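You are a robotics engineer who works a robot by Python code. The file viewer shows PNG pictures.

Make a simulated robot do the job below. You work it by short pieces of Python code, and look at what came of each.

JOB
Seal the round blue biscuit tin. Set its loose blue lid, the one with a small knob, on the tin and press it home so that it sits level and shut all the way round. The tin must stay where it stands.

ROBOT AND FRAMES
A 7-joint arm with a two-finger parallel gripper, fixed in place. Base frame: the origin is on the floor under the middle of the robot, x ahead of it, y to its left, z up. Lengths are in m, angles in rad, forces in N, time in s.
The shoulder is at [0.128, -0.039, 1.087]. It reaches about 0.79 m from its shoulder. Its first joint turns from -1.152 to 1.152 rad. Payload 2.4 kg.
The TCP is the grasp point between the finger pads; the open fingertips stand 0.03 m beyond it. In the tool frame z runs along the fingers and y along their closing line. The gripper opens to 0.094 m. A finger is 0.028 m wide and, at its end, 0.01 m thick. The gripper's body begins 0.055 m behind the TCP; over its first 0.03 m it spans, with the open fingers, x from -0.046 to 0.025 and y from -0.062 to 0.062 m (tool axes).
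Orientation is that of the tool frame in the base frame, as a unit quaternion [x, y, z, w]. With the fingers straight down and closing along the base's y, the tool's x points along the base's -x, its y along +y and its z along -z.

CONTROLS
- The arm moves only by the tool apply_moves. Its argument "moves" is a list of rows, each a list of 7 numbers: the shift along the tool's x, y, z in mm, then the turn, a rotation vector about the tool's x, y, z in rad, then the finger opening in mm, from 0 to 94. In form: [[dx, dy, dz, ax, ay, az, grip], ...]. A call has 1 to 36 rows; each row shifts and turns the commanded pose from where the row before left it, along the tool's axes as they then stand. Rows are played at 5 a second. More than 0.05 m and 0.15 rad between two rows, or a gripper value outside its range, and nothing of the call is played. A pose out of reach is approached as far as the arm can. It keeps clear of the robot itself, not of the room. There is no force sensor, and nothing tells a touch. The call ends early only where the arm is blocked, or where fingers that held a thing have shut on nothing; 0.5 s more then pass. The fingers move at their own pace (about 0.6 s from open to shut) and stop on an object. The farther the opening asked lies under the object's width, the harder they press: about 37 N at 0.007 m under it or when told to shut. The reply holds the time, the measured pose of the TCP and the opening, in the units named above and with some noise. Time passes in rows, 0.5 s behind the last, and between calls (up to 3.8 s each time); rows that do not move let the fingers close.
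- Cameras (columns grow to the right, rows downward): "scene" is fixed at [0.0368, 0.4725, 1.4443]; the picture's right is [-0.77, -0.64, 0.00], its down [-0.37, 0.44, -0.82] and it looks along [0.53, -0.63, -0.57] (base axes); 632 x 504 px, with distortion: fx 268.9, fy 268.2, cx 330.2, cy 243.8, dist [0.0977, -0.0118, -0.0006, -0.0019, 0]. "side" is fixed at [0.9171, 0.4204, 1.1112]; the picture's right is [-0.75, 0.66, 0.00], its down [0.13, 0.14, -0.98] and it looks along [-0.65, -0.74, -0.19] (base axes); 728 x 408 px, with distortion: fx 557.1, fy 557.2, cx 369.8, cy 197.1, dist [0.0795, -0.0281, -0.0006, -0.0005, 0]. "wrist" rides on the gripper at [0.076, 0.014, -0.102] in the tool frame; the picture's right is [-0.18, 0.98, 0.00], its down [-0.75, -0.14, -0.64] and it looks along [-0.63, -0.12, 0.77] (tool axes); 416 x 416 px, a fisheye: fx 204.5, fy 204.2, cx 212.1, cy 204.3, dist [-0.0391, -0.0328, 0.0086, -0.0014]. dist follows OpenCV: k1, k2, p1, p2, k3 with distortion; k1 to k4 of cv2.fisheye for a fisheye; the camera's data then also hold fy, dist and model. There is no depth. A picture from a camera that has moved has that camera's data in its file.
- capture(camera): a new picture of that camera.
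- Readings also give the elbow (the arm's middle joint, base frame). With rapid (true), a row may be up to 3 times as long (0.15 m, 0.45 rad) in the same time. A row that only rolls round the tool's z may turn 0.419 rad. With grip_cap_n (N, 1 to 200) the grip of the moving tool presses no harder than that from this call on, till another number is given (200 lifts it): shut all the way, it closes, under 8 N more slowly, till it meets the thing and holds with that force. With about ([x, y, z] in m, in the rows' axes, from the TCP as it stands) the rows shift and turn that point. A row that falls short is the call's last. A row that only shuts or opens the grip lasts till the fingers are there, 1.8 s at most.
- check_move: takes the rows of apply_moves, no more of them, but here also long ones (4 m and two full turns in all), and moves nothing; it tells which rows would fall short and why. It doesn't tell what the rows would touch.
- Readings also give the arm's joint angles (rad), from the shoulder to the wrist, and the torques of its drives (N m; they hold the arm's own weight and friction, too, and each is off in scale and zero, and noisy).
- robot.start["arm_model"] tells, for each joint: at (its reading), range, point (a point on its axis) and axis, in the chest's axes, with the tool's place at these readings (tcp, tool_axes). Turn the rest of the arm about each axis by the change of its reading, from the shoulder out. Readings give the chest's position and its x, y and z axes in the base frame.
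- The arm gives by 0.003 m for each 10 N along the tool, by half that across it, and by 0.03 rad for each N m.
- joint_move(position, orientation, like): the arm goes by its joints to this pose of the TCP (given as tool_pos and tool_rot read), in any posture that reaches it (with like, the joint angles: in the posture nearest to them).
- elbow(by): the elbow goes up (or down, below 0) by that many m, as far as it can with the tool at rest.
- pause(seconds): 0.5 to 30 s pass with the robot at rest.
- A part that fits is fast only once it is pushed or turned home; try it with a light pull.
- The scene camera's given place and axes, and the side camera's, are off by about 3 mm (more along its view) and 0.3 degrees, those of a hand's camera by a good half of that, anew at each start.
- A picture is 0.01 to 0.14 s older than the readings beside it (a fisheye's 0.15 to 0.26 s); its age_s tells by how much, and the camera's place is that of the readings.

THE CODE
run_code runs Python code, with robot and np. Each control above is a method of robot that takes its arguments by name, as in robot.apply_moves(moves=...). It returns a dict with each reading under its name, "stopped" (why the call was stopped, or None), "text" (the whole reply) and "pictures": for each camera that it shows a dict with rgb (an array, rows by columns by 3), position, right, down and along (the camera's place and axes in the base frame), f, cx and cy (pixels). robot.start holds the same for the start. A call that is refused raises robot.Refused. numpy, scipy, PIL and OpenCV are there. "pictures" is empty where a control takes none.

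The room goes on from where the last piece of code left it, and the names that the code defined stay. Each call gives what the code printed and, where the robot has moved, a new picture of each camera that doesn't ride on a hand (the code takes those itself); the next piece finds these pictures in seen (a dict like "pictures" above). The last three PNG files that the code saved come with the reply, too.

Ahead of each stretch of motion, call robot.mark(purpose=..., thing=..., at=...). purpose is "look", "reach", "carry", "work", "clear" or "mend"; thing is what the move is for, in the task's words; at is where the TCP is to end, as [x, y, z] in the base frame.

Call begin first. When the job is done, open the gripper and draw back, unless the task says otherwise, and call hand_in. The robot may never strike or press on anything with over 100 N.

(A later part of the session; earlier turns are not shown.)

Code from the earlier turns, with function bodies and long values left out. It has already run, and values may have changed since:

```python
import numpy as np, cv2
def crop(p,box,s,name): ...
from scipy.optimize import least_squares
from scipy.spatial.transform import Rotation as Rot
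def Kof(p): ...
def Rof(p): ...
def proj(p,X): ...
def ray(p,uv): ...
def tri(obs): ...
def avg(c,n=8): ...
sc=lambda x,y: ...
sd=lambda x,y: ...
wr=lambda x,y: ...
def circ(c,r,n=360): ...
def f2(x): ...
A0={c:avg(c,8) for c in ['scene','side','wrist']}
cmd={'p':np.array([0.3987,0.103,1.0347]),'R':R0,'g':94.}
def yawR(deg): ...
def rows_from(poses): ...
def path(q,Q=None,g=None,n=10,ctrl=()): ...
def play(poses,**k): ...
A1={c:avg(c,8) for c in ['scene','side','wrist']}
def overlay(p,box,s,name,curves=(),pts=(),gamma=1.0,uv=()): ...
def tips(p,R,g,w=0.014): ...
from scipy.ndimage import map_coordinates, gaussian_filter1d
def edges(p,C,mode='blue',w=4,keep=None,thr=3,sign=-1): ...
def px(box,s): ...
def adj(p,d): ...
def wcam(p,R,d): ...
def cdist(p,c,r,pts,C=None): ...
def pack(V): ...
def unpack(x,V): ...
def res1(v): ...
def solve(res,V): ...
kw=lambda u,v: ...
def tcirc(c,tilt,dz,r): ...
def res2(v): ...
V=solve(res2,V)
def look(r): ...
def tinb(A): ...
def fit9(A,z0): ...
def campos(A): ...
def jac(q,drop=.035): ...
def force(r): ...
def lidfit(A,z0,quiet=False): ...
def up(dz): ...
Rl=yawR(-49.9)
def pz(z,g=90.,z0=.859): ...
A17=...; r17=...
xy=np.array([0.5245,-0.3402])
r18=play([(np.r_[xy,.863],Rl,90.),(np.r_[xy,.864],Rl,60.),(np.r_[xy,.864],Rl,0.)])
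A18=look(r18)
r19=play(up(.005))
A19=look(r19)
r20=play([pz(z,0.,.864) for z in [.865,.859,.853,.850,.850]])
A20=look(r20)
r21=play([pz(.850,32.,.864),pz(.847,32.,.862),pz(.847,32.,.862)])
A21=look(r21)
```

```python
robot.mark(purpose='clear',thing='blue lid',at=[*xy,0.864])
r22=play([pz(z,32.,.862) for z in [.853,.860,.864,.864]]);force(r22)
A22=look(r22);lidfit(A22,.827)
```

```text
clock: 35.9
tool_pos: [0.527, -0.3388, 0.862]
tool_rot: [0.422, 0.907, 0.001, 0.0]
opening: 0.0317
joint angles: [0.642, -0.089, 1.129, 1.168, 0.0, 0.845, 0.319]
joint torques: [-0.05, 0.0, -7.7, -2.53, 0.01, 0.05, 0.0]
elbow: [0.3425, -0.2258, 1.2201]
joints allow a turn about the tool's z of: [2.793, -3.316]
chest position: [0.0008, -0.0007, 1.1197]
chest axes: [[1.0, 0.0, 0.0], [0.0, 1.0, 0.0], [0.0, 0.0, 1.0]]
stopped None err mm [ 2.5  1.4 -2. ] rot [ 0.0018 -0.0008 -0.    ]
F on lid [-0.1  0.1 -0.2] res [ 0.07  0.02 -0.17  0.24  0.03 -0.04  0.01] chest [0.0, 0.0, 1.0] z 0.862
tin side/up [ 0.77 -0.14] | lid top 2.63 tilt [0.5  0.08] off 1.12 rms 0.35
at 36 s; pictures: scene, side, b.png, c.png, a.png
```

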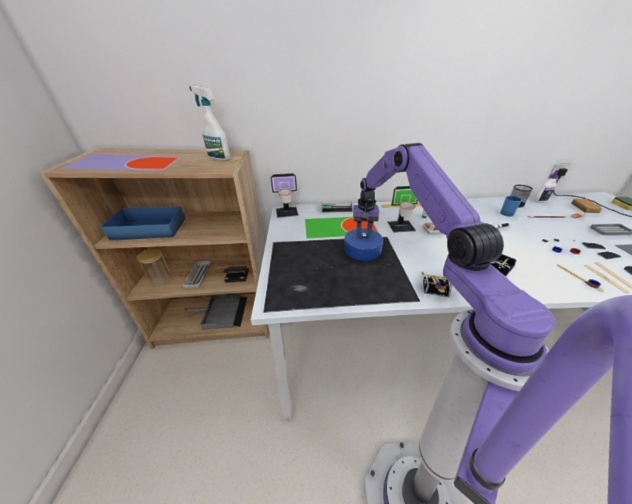

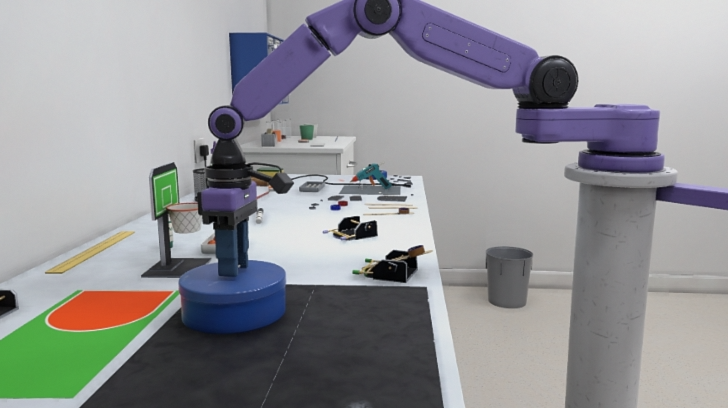

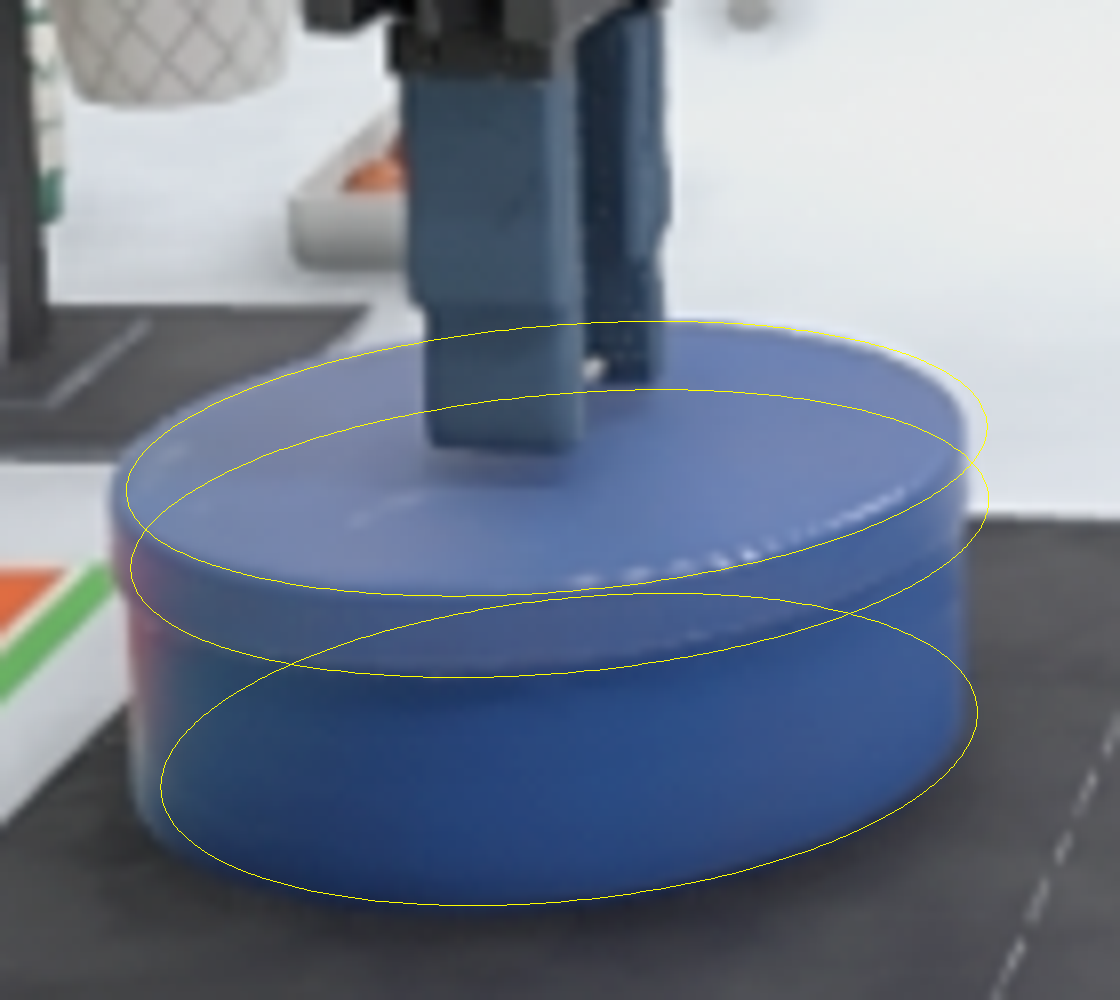

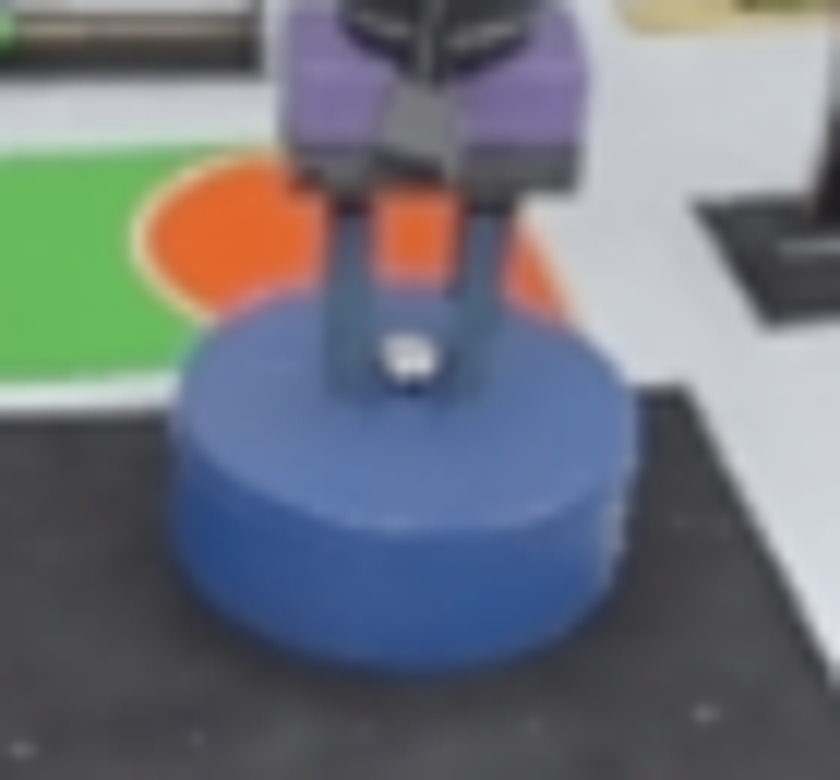

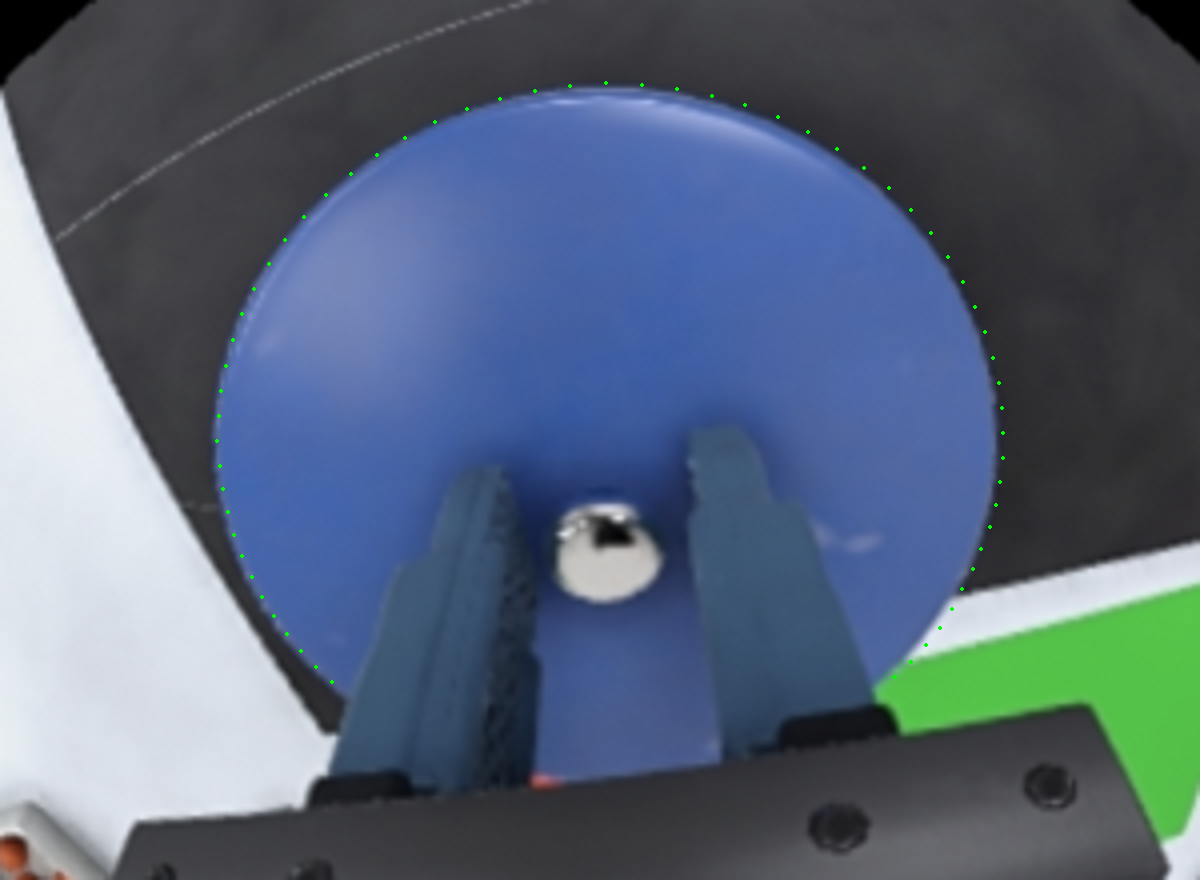

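```python
pc=campos(A22);print(pc)
cmd['p']=(pc+np.array(r22['tool_pos']))/2
q=cmd['p']+[-.0009,-.0008,0];xy=q[:2].copy()
robot.mark(purpose='reach',thing='knob of the blue lid',at=list(q))
r23=play([(q,cmd['R'],32.),(q,cmd['R'],0.)],grip_cap_n=6);force(r23)
A23=look(r23);lidfit(A23,.827)
```

```text
[ 0.52742822 -0.33801592  0.86467839]
clock: 37.2
tool_pos: [0.5254, -0.3412, 0.8636]
tool_rot: [0.422, 0.907, 0.002, 0.001]
opening: 0.0209
joint angles: [0.646, -0.089, 1.126, 1.175, 0.002, 0.841, 0.312]
joint torques: [0.21, 0.07, -7.19, -2.54, -0.11, 0.05, 0.0]
elbow: [0.342, -0.2278, 1.2221]
joints allow a turn about the tool's z of: [2.793, -3.316]
chest position: [0.0008, -0.0007, 1.1197]
chest axes: [[1.0, 0.0, 0.0], [0.0, 1.0, 0.0], [0.0, 0.0, 1.0]]
stopped None err mm [-0.9 -2.   0.3] rot [ 0.0028 -0.0035 -0.    ]
F on lid [-0.2 -0.3 -1. ] res [ 0.07 -0.12 -0.06  0.08 -0.01 -0.02  0.01] chest [0.0, 0.0, 1.0] z 0.8636
tin side/up [0.44 0.19] | lid top 2.94 tilt [0.51 0.01] off 1.06 rms 0.34
at 37 s; pictures: scene, side, b.png, c.png, a.png
```

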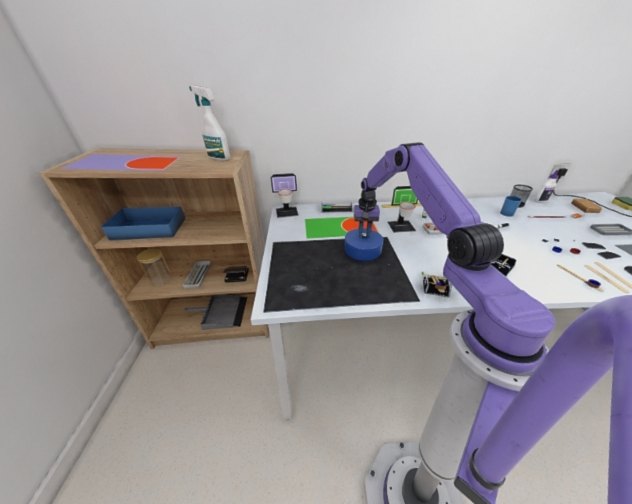

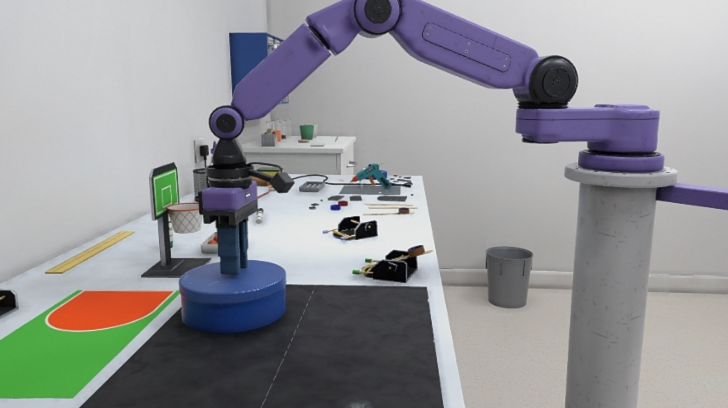

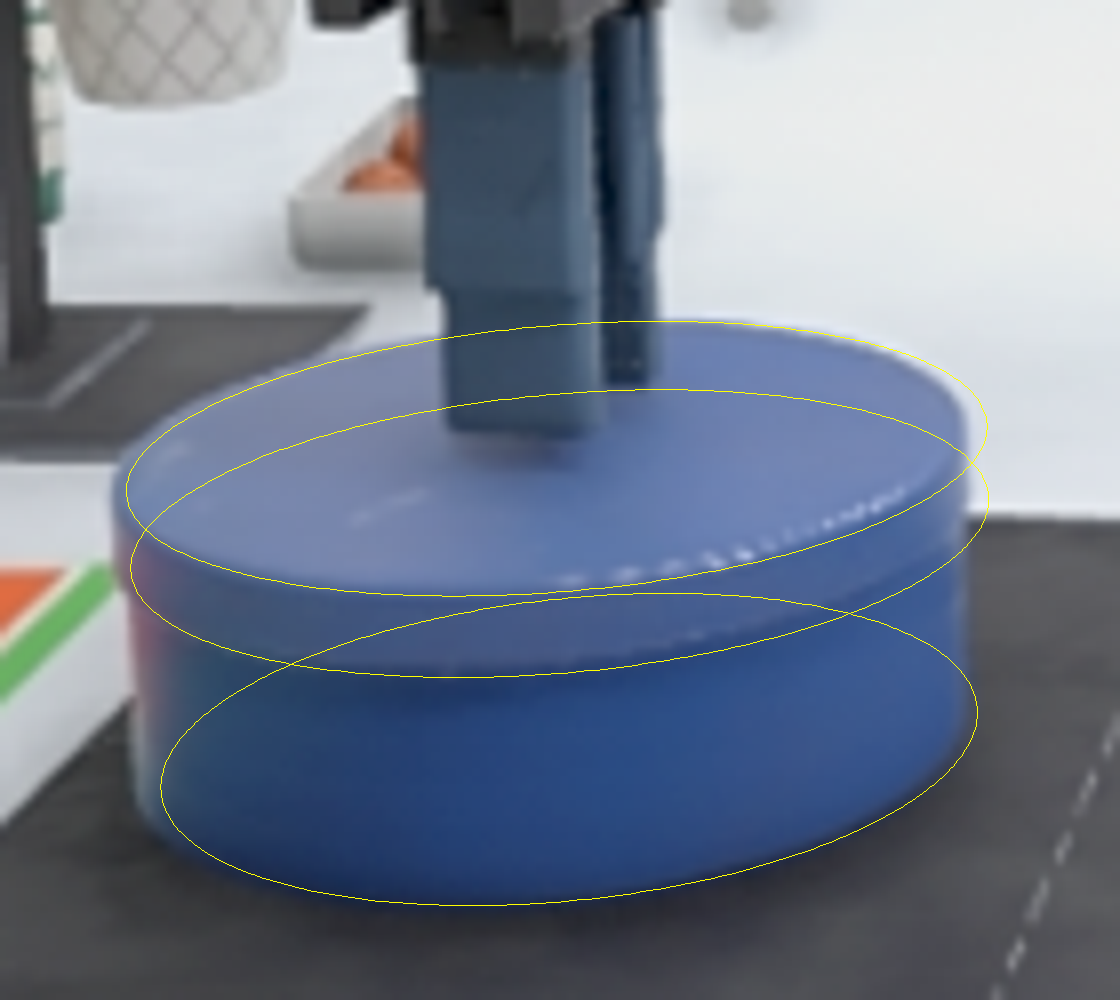

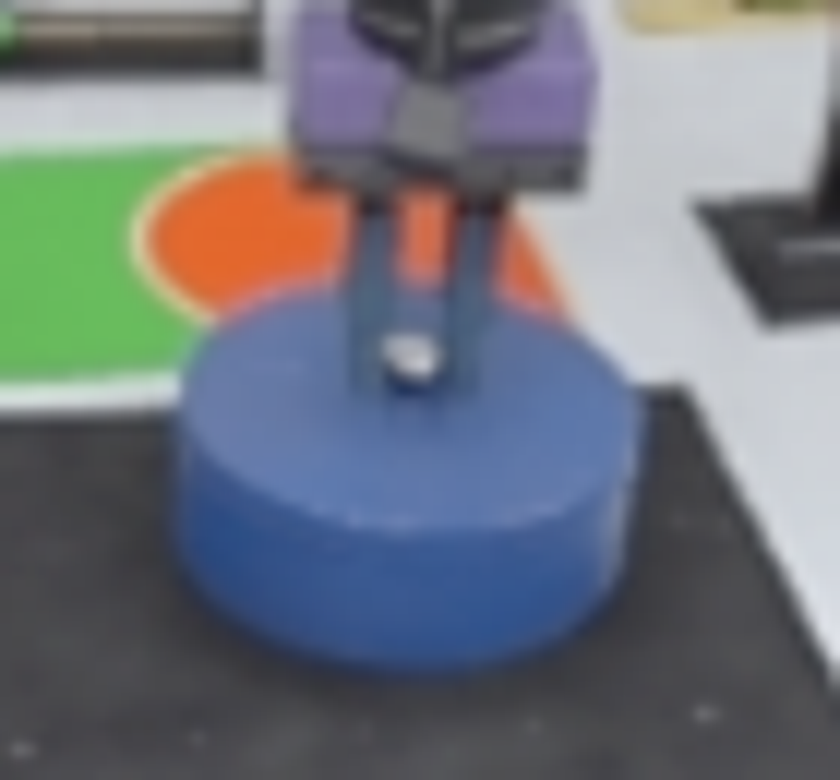

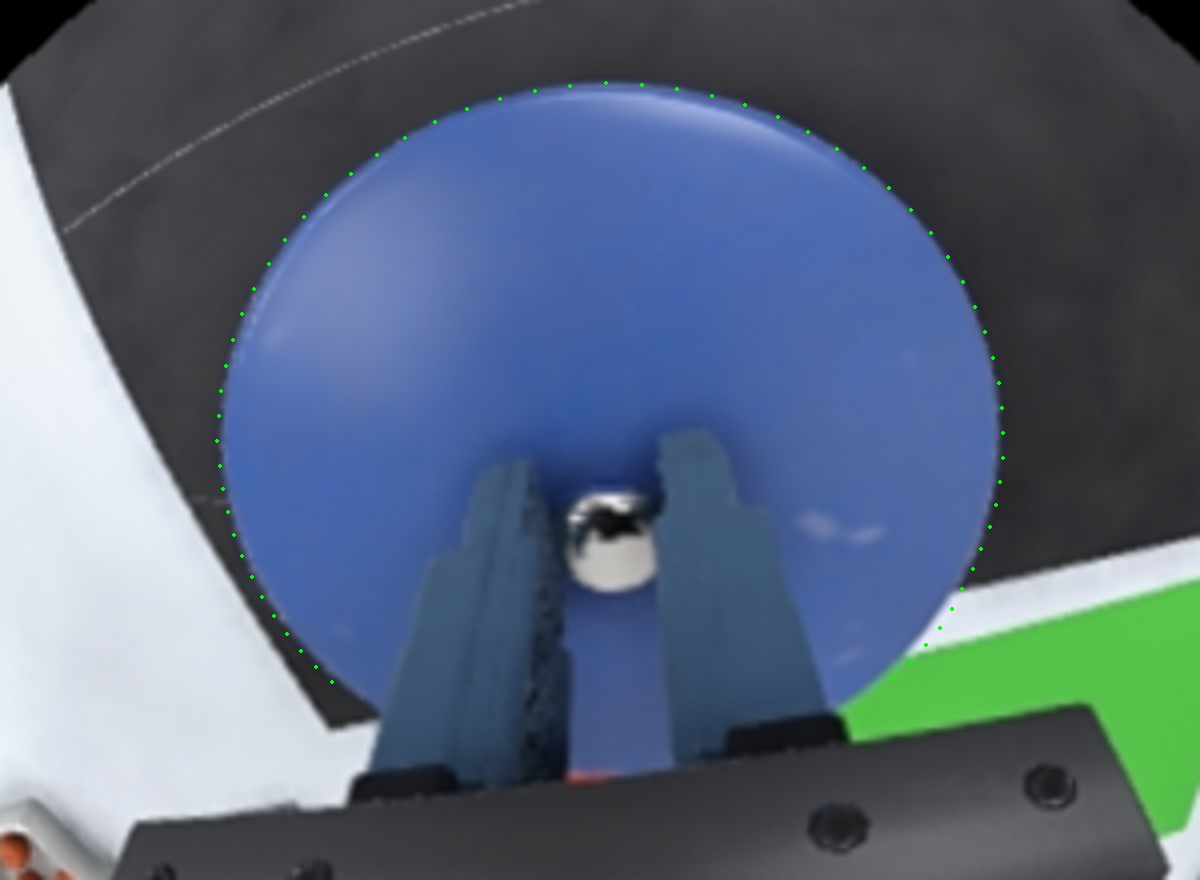

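```python
robot.mark(purpose='work',thing='blue lid',at=list(cmd['p']+[0,0,.003]))
r24=play(up(.003));force(r24)
A24=look(r24);lidfit(A24,.829)
```

```text
clock: 37.9
tool_pos: [0.5246, -0.3416, 0.8654]
tool_rot: [0.422, 0.907, 0.002, 0.001]
opening: 0.0209
joint angles: [0.648, -0.089, 1.117, 1.18, 0.002, 0.845, 0.311]
joint torques: [0.1, 0.37, -7.58, -2.97, -0.15, 0.11, 0.01]
elbow: [0.3389, -0.2232, 1.2268]
joints allow a turn about the tool's z of: [2.793, -3.316]
chest position: [0.0008, -0.0007, 1.1197]
chest axes: [[1.0, 0.0, 0.0], [0.0, 1.0, 0.0], [0.0, 0.0, 1.0]]
stopped None err mm [-1.7 -2.4 -0.9] rot [ 0.0028 -0.0035 -0.    ]
F on lid [-0.3 -0.4  0.1] res [-0.14  0.1   0.09 -0.13 -0.02  0.02  0.02] chest [0.0, 0.0, 1.0] z 0.8654
tin side/up [0.11 0.31] | lid top 6.06 tilt [0.68 0.03] off 0.82 rms 0.37
at 38 s; pictures: scene, side, b.png, c.png, a.png
```

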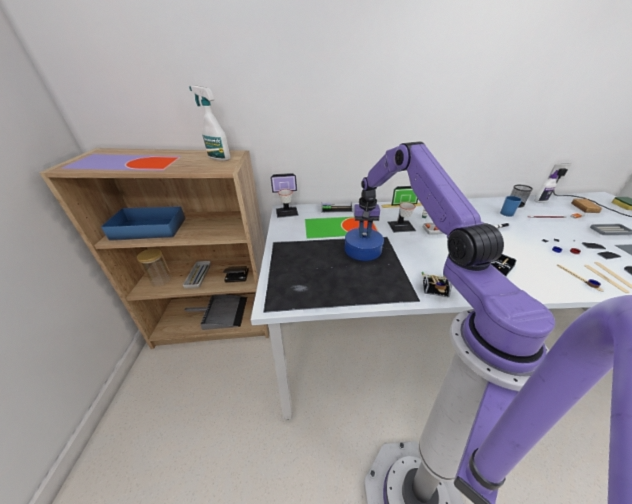

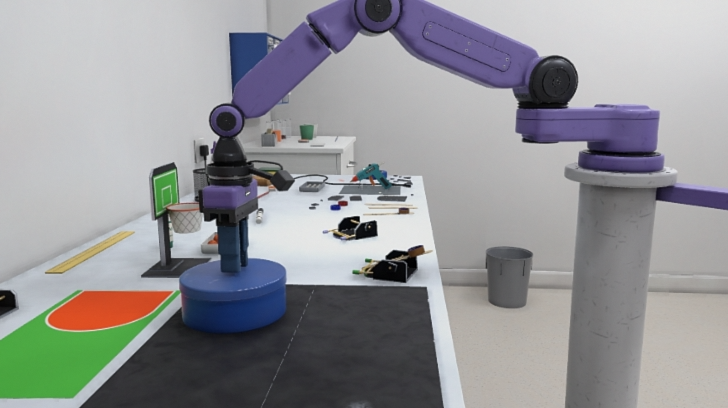

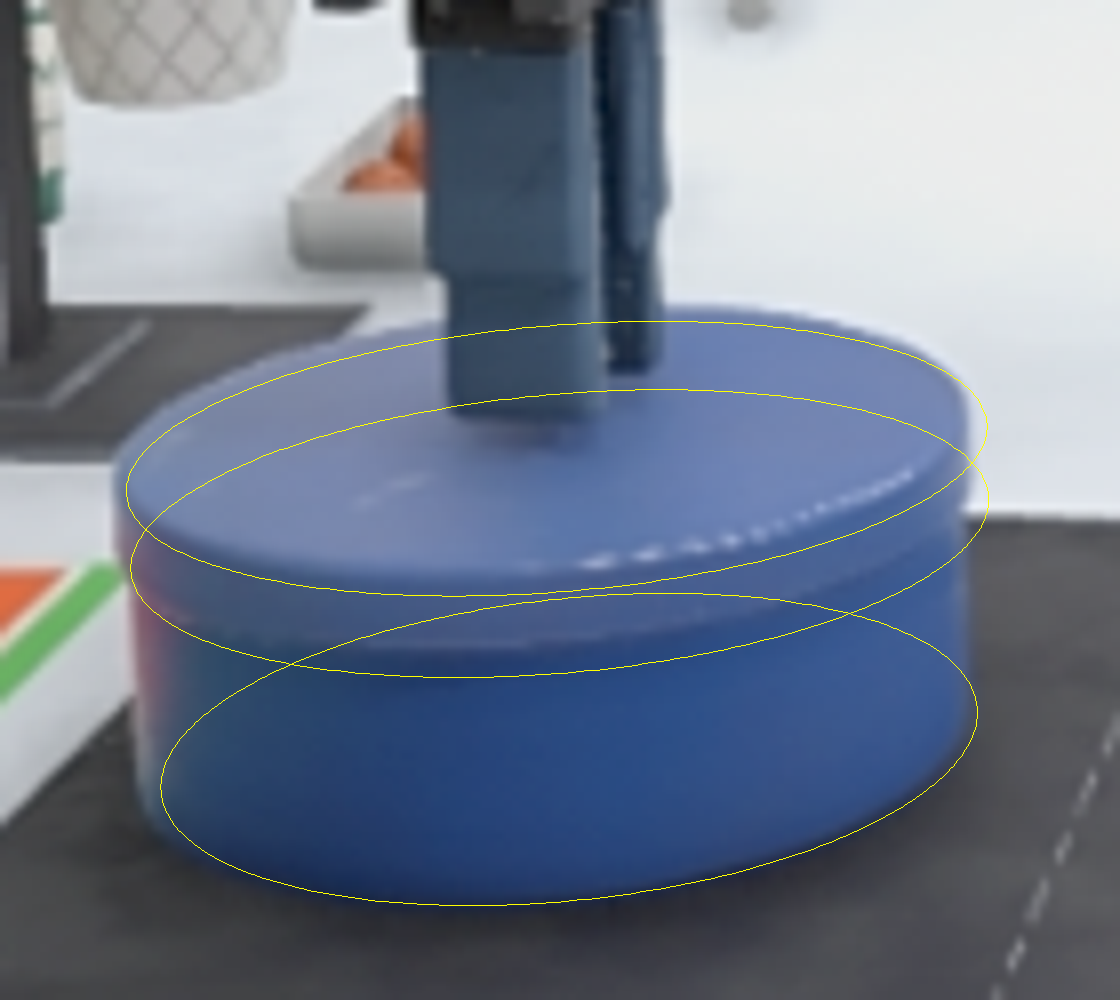

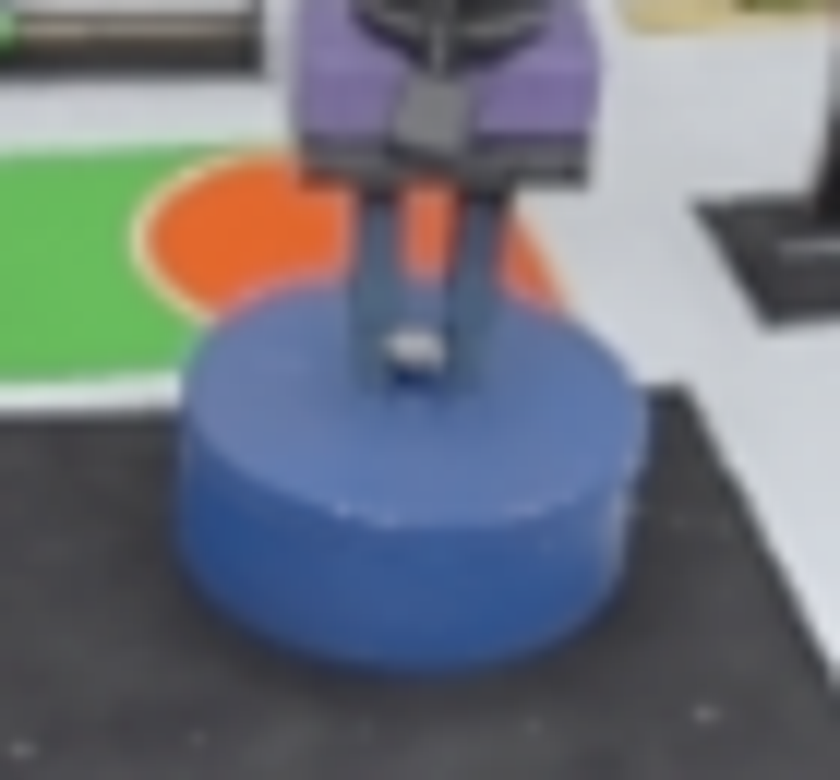

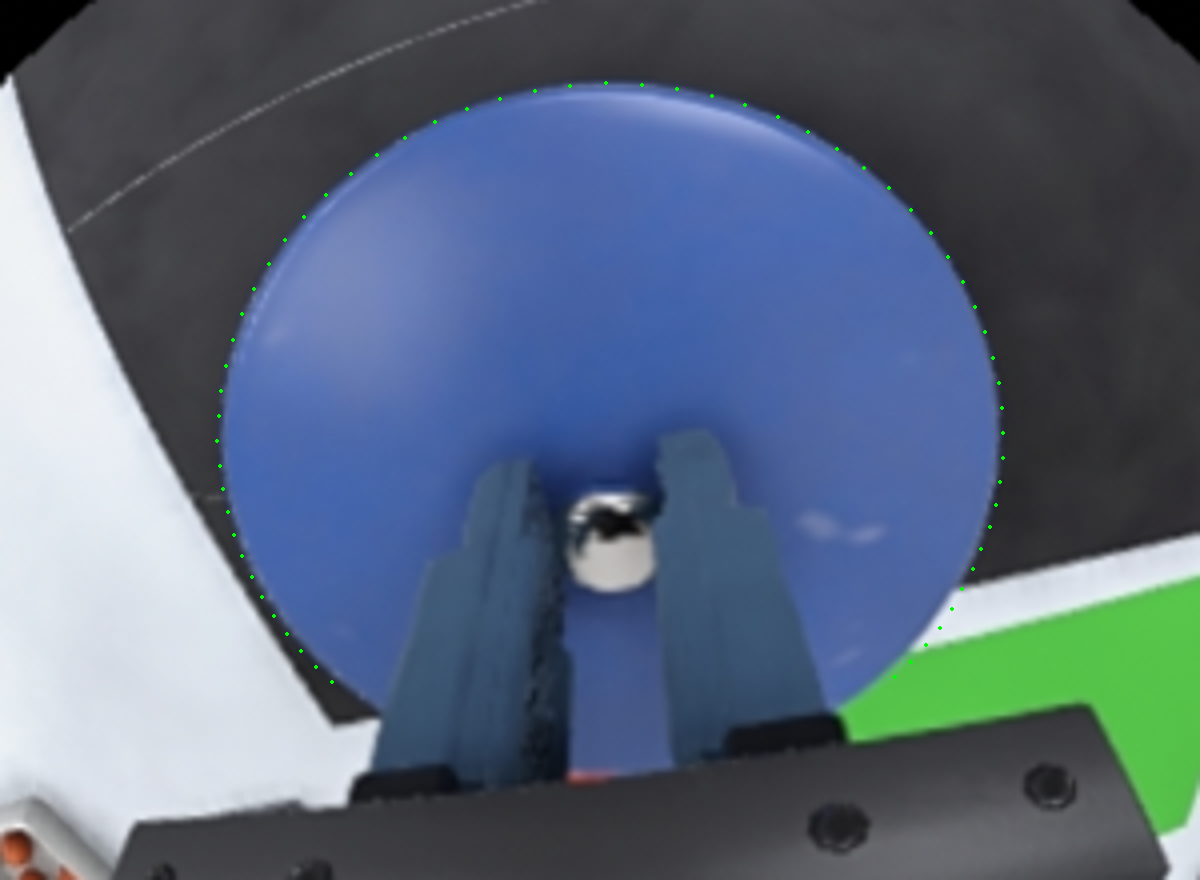

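```python
pc=campos(A24);print(pc)
cmd['p']=(pc+np.array(r24['tool_pos']))/2+[0,0,.0003];xy=cmd['p'][:2].copy()
robot.mark(purpose='mend',thing='blue lid',at=[*xy,0.94])
r25=play(path([*xy,.94],n=7),grip_cap_n=200)
A25=look(r25)
D=adj(A25['side'],V['sd']);S=adj(A25['scene'],V['sc'])
sh={}
for cam,box in [('side',(178,268,294,336)),('scene',(342,240,387,264))]:
    a=A0[cam]['rgb'].astype(float) if cam=='side' else A1[cam]['rgb'].astype(float);b=A25[cam]['rgb'].astype(float)
    yy,xx=np.mgrid[box[1]:box[3],box[0]:box[2]]
    f=lambda x:np.concatenate([(map_coordinates(b[...,k],[yy+x[1],xx+x[0]],order=3)*x[2]-a[yy,xx,k]).ravel() for k in (0,2)])
    sh[cam]=least_squares(f,[-1,0.1,1],diff_step=1e-3,loss='soft_l1',f_scale=3).x;print(cam,sh[cam])
c0=V['tin'][:3]-[0,0,.025]
s=least_squares(lambda d:np.r_[(proj(D,c0+[*d,0])-proj(D,c0))[0]-sh['side'][:2],(proj(S,c0+[*d,0])-proj(S,c0))[0]-sh['scene'][:2]],[0,0],x_scale=.001);dtin=s.x;print('tin moved',dtin*1000,s.fun)
overlay(D,(165,190,305,345),8,'b.png',gamma=.7)
```

```text
[ 0.52342339 -0.34060067  0.86740342]
clock: 39.7
tool_pos: [0.5249, -0.3413, 0.9408]
tool_rot: [0.422, 0.907, 0.002, 0.001]
opening: 0.0199
joint angles: [0.641, -0.08, 0.958, 1.203, 0.002, 0.981, 0.311]
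joint torques: [-0.15, 0.23, -7.51, -3.14, -0.06, 0.08, -0.05]
elbow: [0.3208, -0.2141, 1.2659]
joints allow a turn about the tool's z of: [2.793, -3.316]
chest position: [0.0008, -0.0007, 1.1197]
chest axes: [[1.0, 0.0, 0.0], [0.0, 1.0, 0.0], [0.0, 0.0, 1.0]]
stopped None err mm [ 0.9 -0.2  0.8] rot [ 0.0028 -0.0035 -0.    ]
side [-1.87630338  0.23711096  1.00927471]
scene [-0.43401715 -0.20896921  0.99129906]
tin moved [ 2.7061622  -0.83717228] [ 0.02192887  0.0360537   0.01216061 -0.11221935]
at 40 s; pictures: scene, side, c.png, a.png, b.png
```

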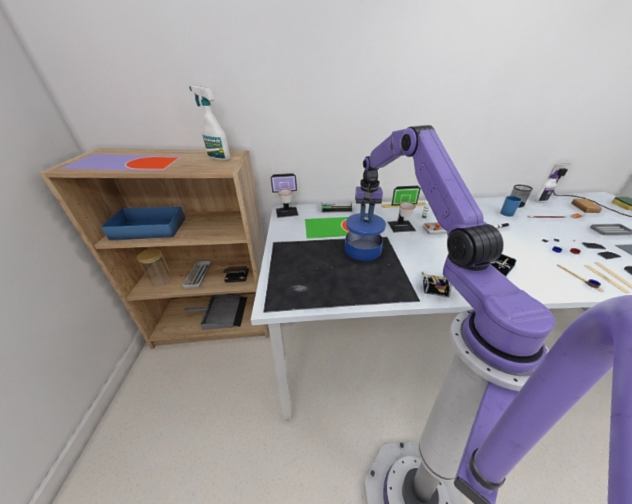

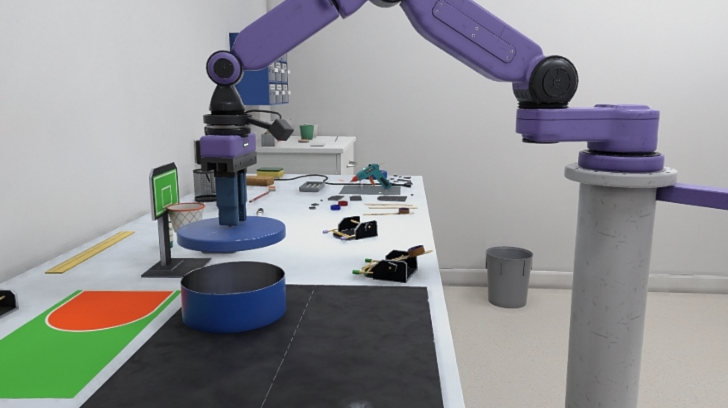

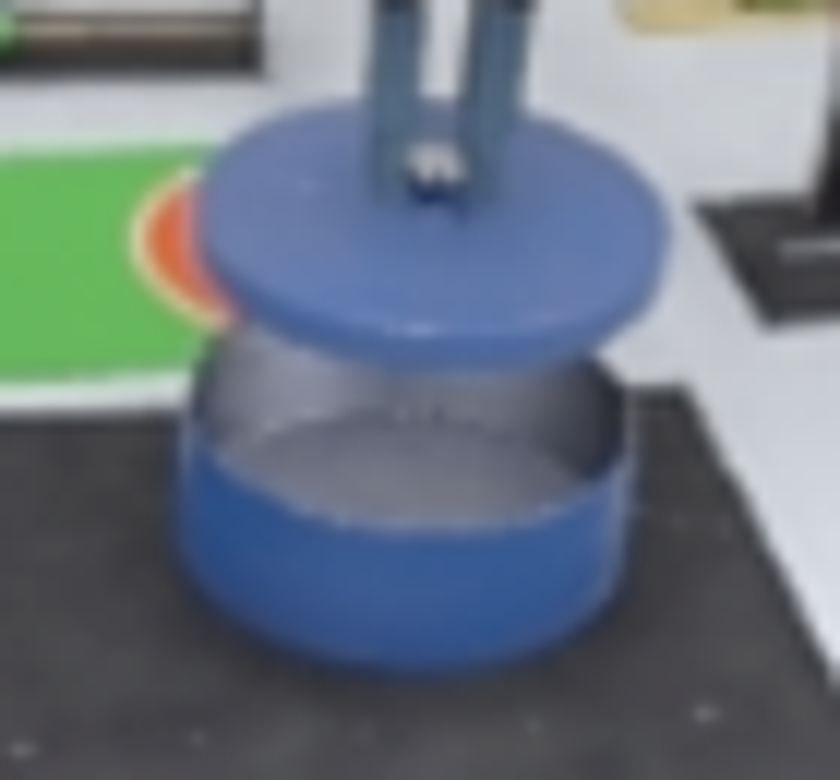

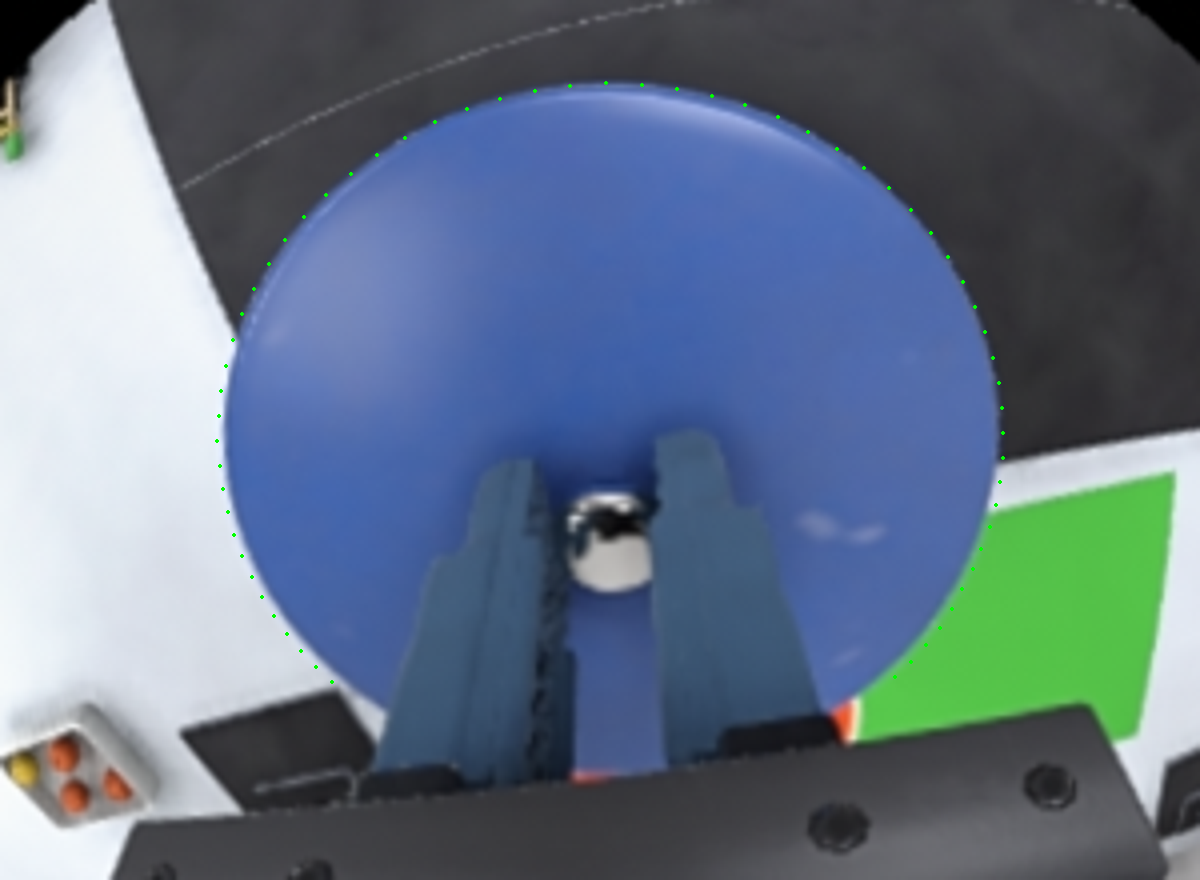

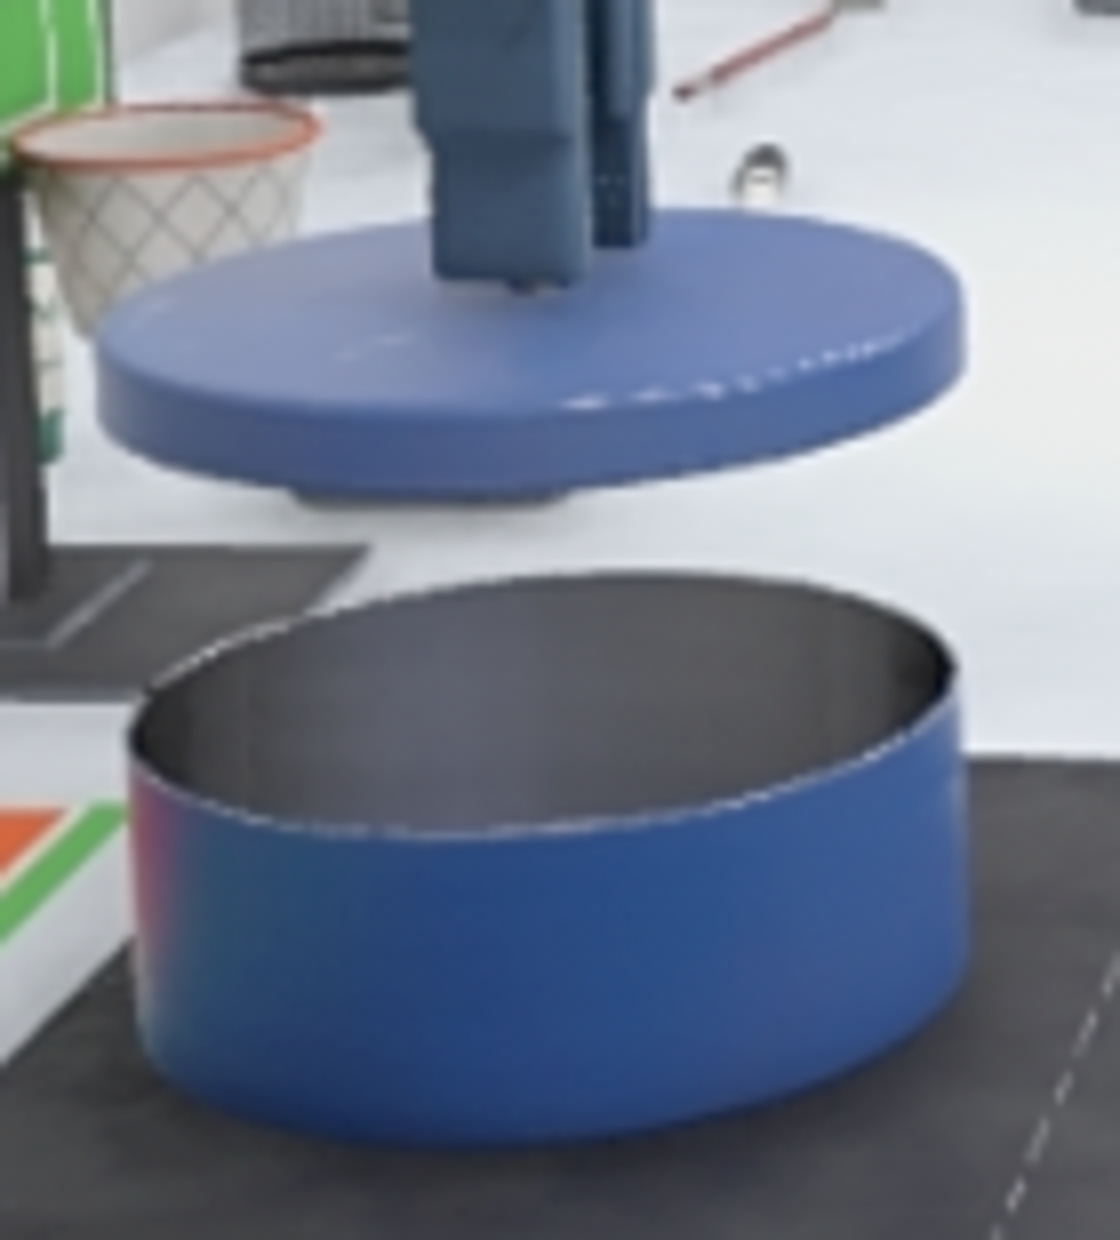

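```python
robot.mark(purpose='carry',thing='blue lid',at=[*xy,0.887])
r26=play(path([*xy,.887],n=6))
A26=look(r26);fit9(A26,.8505);print(dtin*1000,campos(A26))
```

```text
clock: 41.3
tool_pos: [0.5228, -0.3415, 0.8868]
tool_rot: [0.422, 0.907, 0.002, 0.001]
opening: 0.0199
joint angles: [0.635, -0.073, 1.07, 1.194, 0.002, 0.878, 0.307]
joint torques: [-0.19, 0.02, -7.63, -3.04, 0.0, 0.11, 0.01]
elbow: [0.3336, -0.2223, 1.238]
joints allow a turn about the tool's z of: [2.793, -3.316]
chest position: [0.0008, -0.0007, 1.1197]
chest axes: [[1.0, 0.0, 0.0], [0.0, 1.0, 0.0], [0.0, 0.0, 1.0]]
stopped None err mm [-1.2 -0.4 -0.2] rot [ 0.0028 -0.0035 -0.    ]
lid - tin0 [ 1.9 -3.3 25.3]
[ 2.7061622  -0.83717228] [ 0.52479869 -0.34157726  0.88708173]
at 41 s; pictures: scene, side, b.png, c.png, a.png
```

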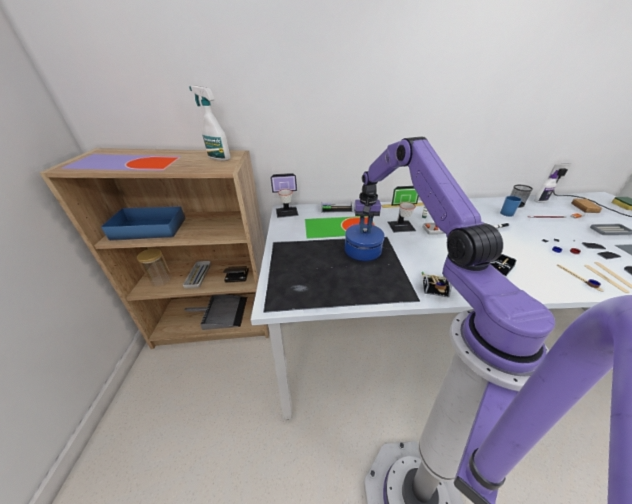

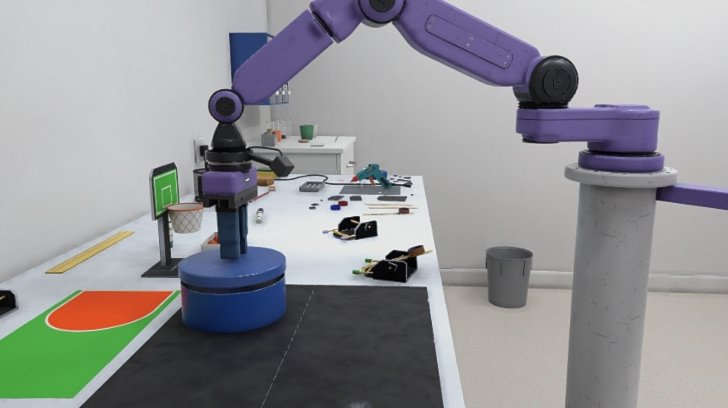

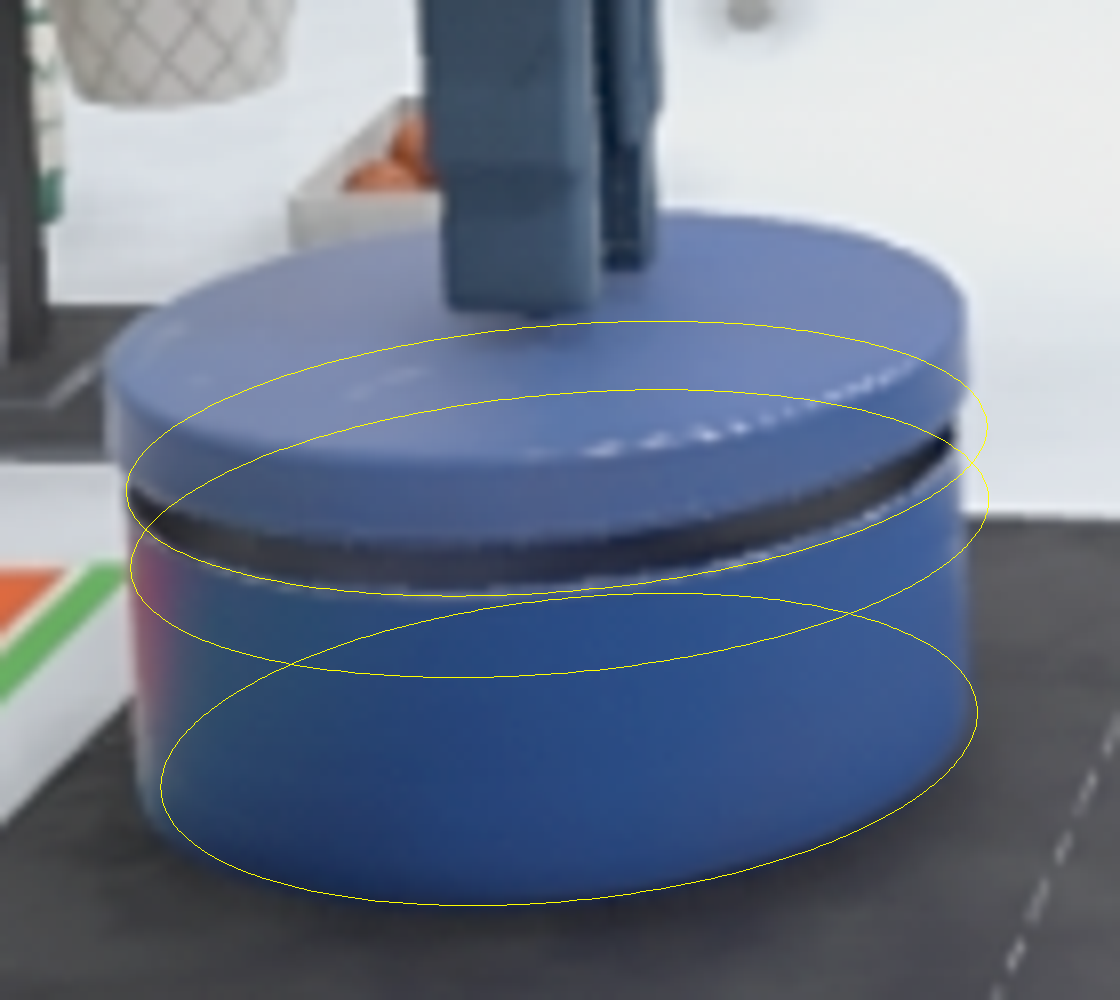

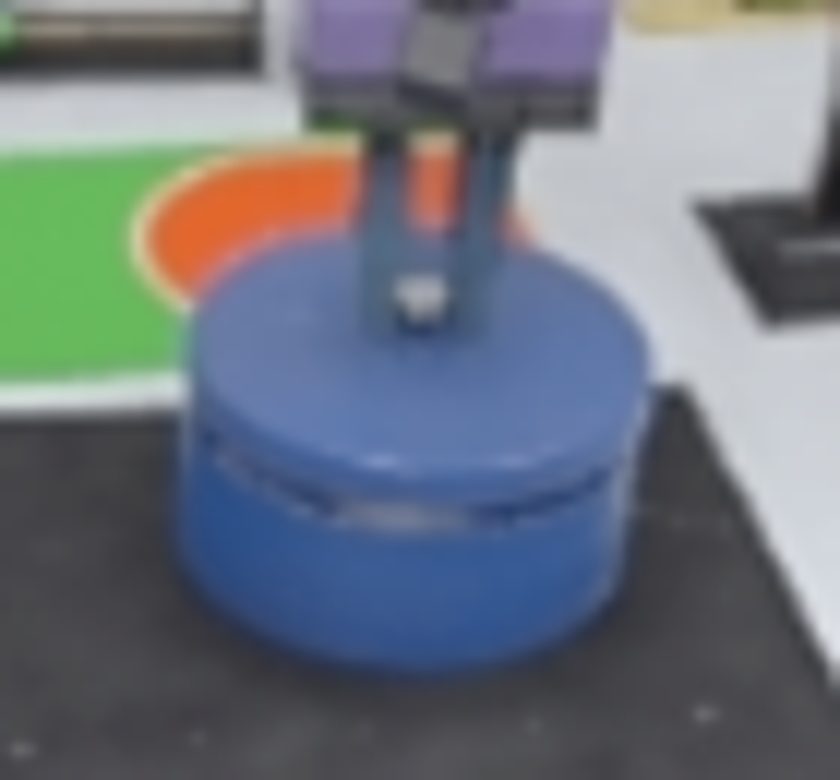

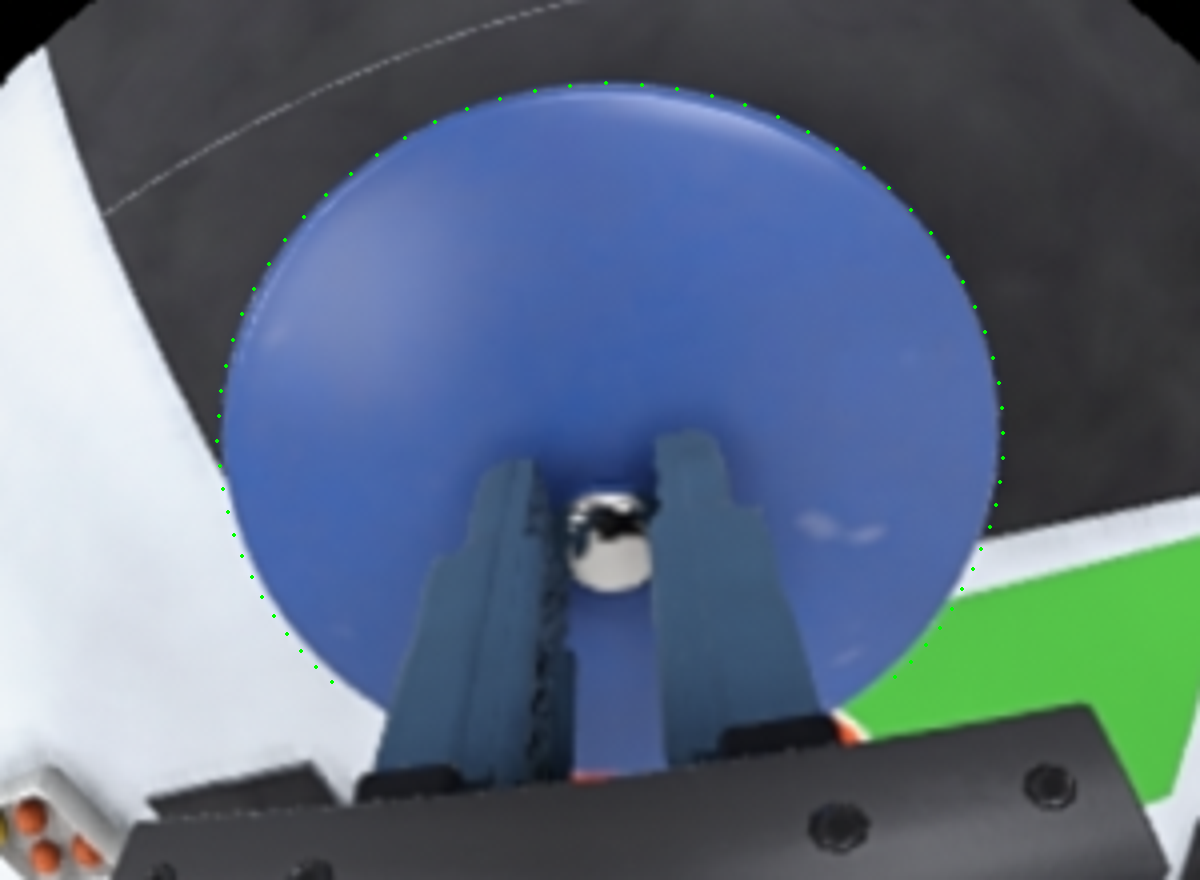

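```python
xy=xy+[.00045,.0015]
robot.mark(purpose='work',thing='blue lid',at=[*xy,0.864])
r27=play([pz(z,0.,.864) for z in [.883,.876,.868,.859,.859]]);force(r27)
A27=look(r27);lidfit(A27,.827)
r28=play([pz(z,0.,.864) for z in [.853,.849,.849]]);force(r28)
A28=look(r28);lidfit(A28,.827)
```

```text
clock: 42.3
tool_pos: [0.5246, -0.3419, 0.8637]
tool_rot: [0.422, 0.907, 0.0, 0.001]
opening: 0.0199
joint angles: [0.63, -0.07, 1.124, 1.18, 0.0, 0.834, 0.309]
joint torques: [-0.34, -0.12, -3.27, -1.27, 0.2, -0.3, -0.04]
elbow: [0.3422, -0.2225, 1.2241]
joints allow a turn about the tool's z of: [2.793, -3.316]
chest position: [0.0006, -0.0006, 1.1197]
chest axes: [[1.0, 0.0, 0.0002], [0.0, 1.0, -0.0001], [-0.0002, 0.0001, 1.0]]
stopped None err mm [ 1.  -2.8  4.7] rot [-0.0008 -0.0018 -0.    ]
F on lid [ 1.7 -0.3 -9.9] res [ 0.17  0.19 -0.03  0.04  0.12 -0.01 -0.03] chest [-0.0002, 0.0001, 1.0] z 0.8637
tin side/up [0.11 0.21] | lid top 2.96 tilt [ 0.54 -0.05] off 0.96 rms 0.35
clock: 43.0
tool_pos: [0.5246, -0.3418, 0.8635]
tool_rot: [0.422, 0.907, -0.001, 0.005]
opening: 0.0199
joint angles: [0.63, -0.068, 1.121, 1.189, -0.002, 0.824, 0.311]
joint torques: [-0.7, -0.41, 1.51, 1.38, 0.18, -0.61, 0.05]
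elbow: [0.3418, -0.2264, 1.2248]
joints allow a turn about the tool's z of: [2.793, -3.316]
chest position: [0.0003, -0.0004, 1.1197]
chest axes: [[1.0, 0.0, 0.0005], [0.0, 1.0, -0.0003], [-0.0005, 0.0003, 1.0]]
stopped None err mm [ 2.7 -3.8 14.5] rot [-0.006  -0.0082 -0.    ]
F on lid [  2.7  -0.5 -21. ] res [ 0.04  0.08 -0.45  0.65  0.04 -0.12  0.06] chest [-0.0005, 0.0003, 1.0] z 0.8635
tin side/up [0.36 0.09] | lid top 2.78 tilt [ 0.56 -0.02] off 0.91 rms 0.35
at 43 s; pictures: scene, side, b.png, c.png, a.png
```

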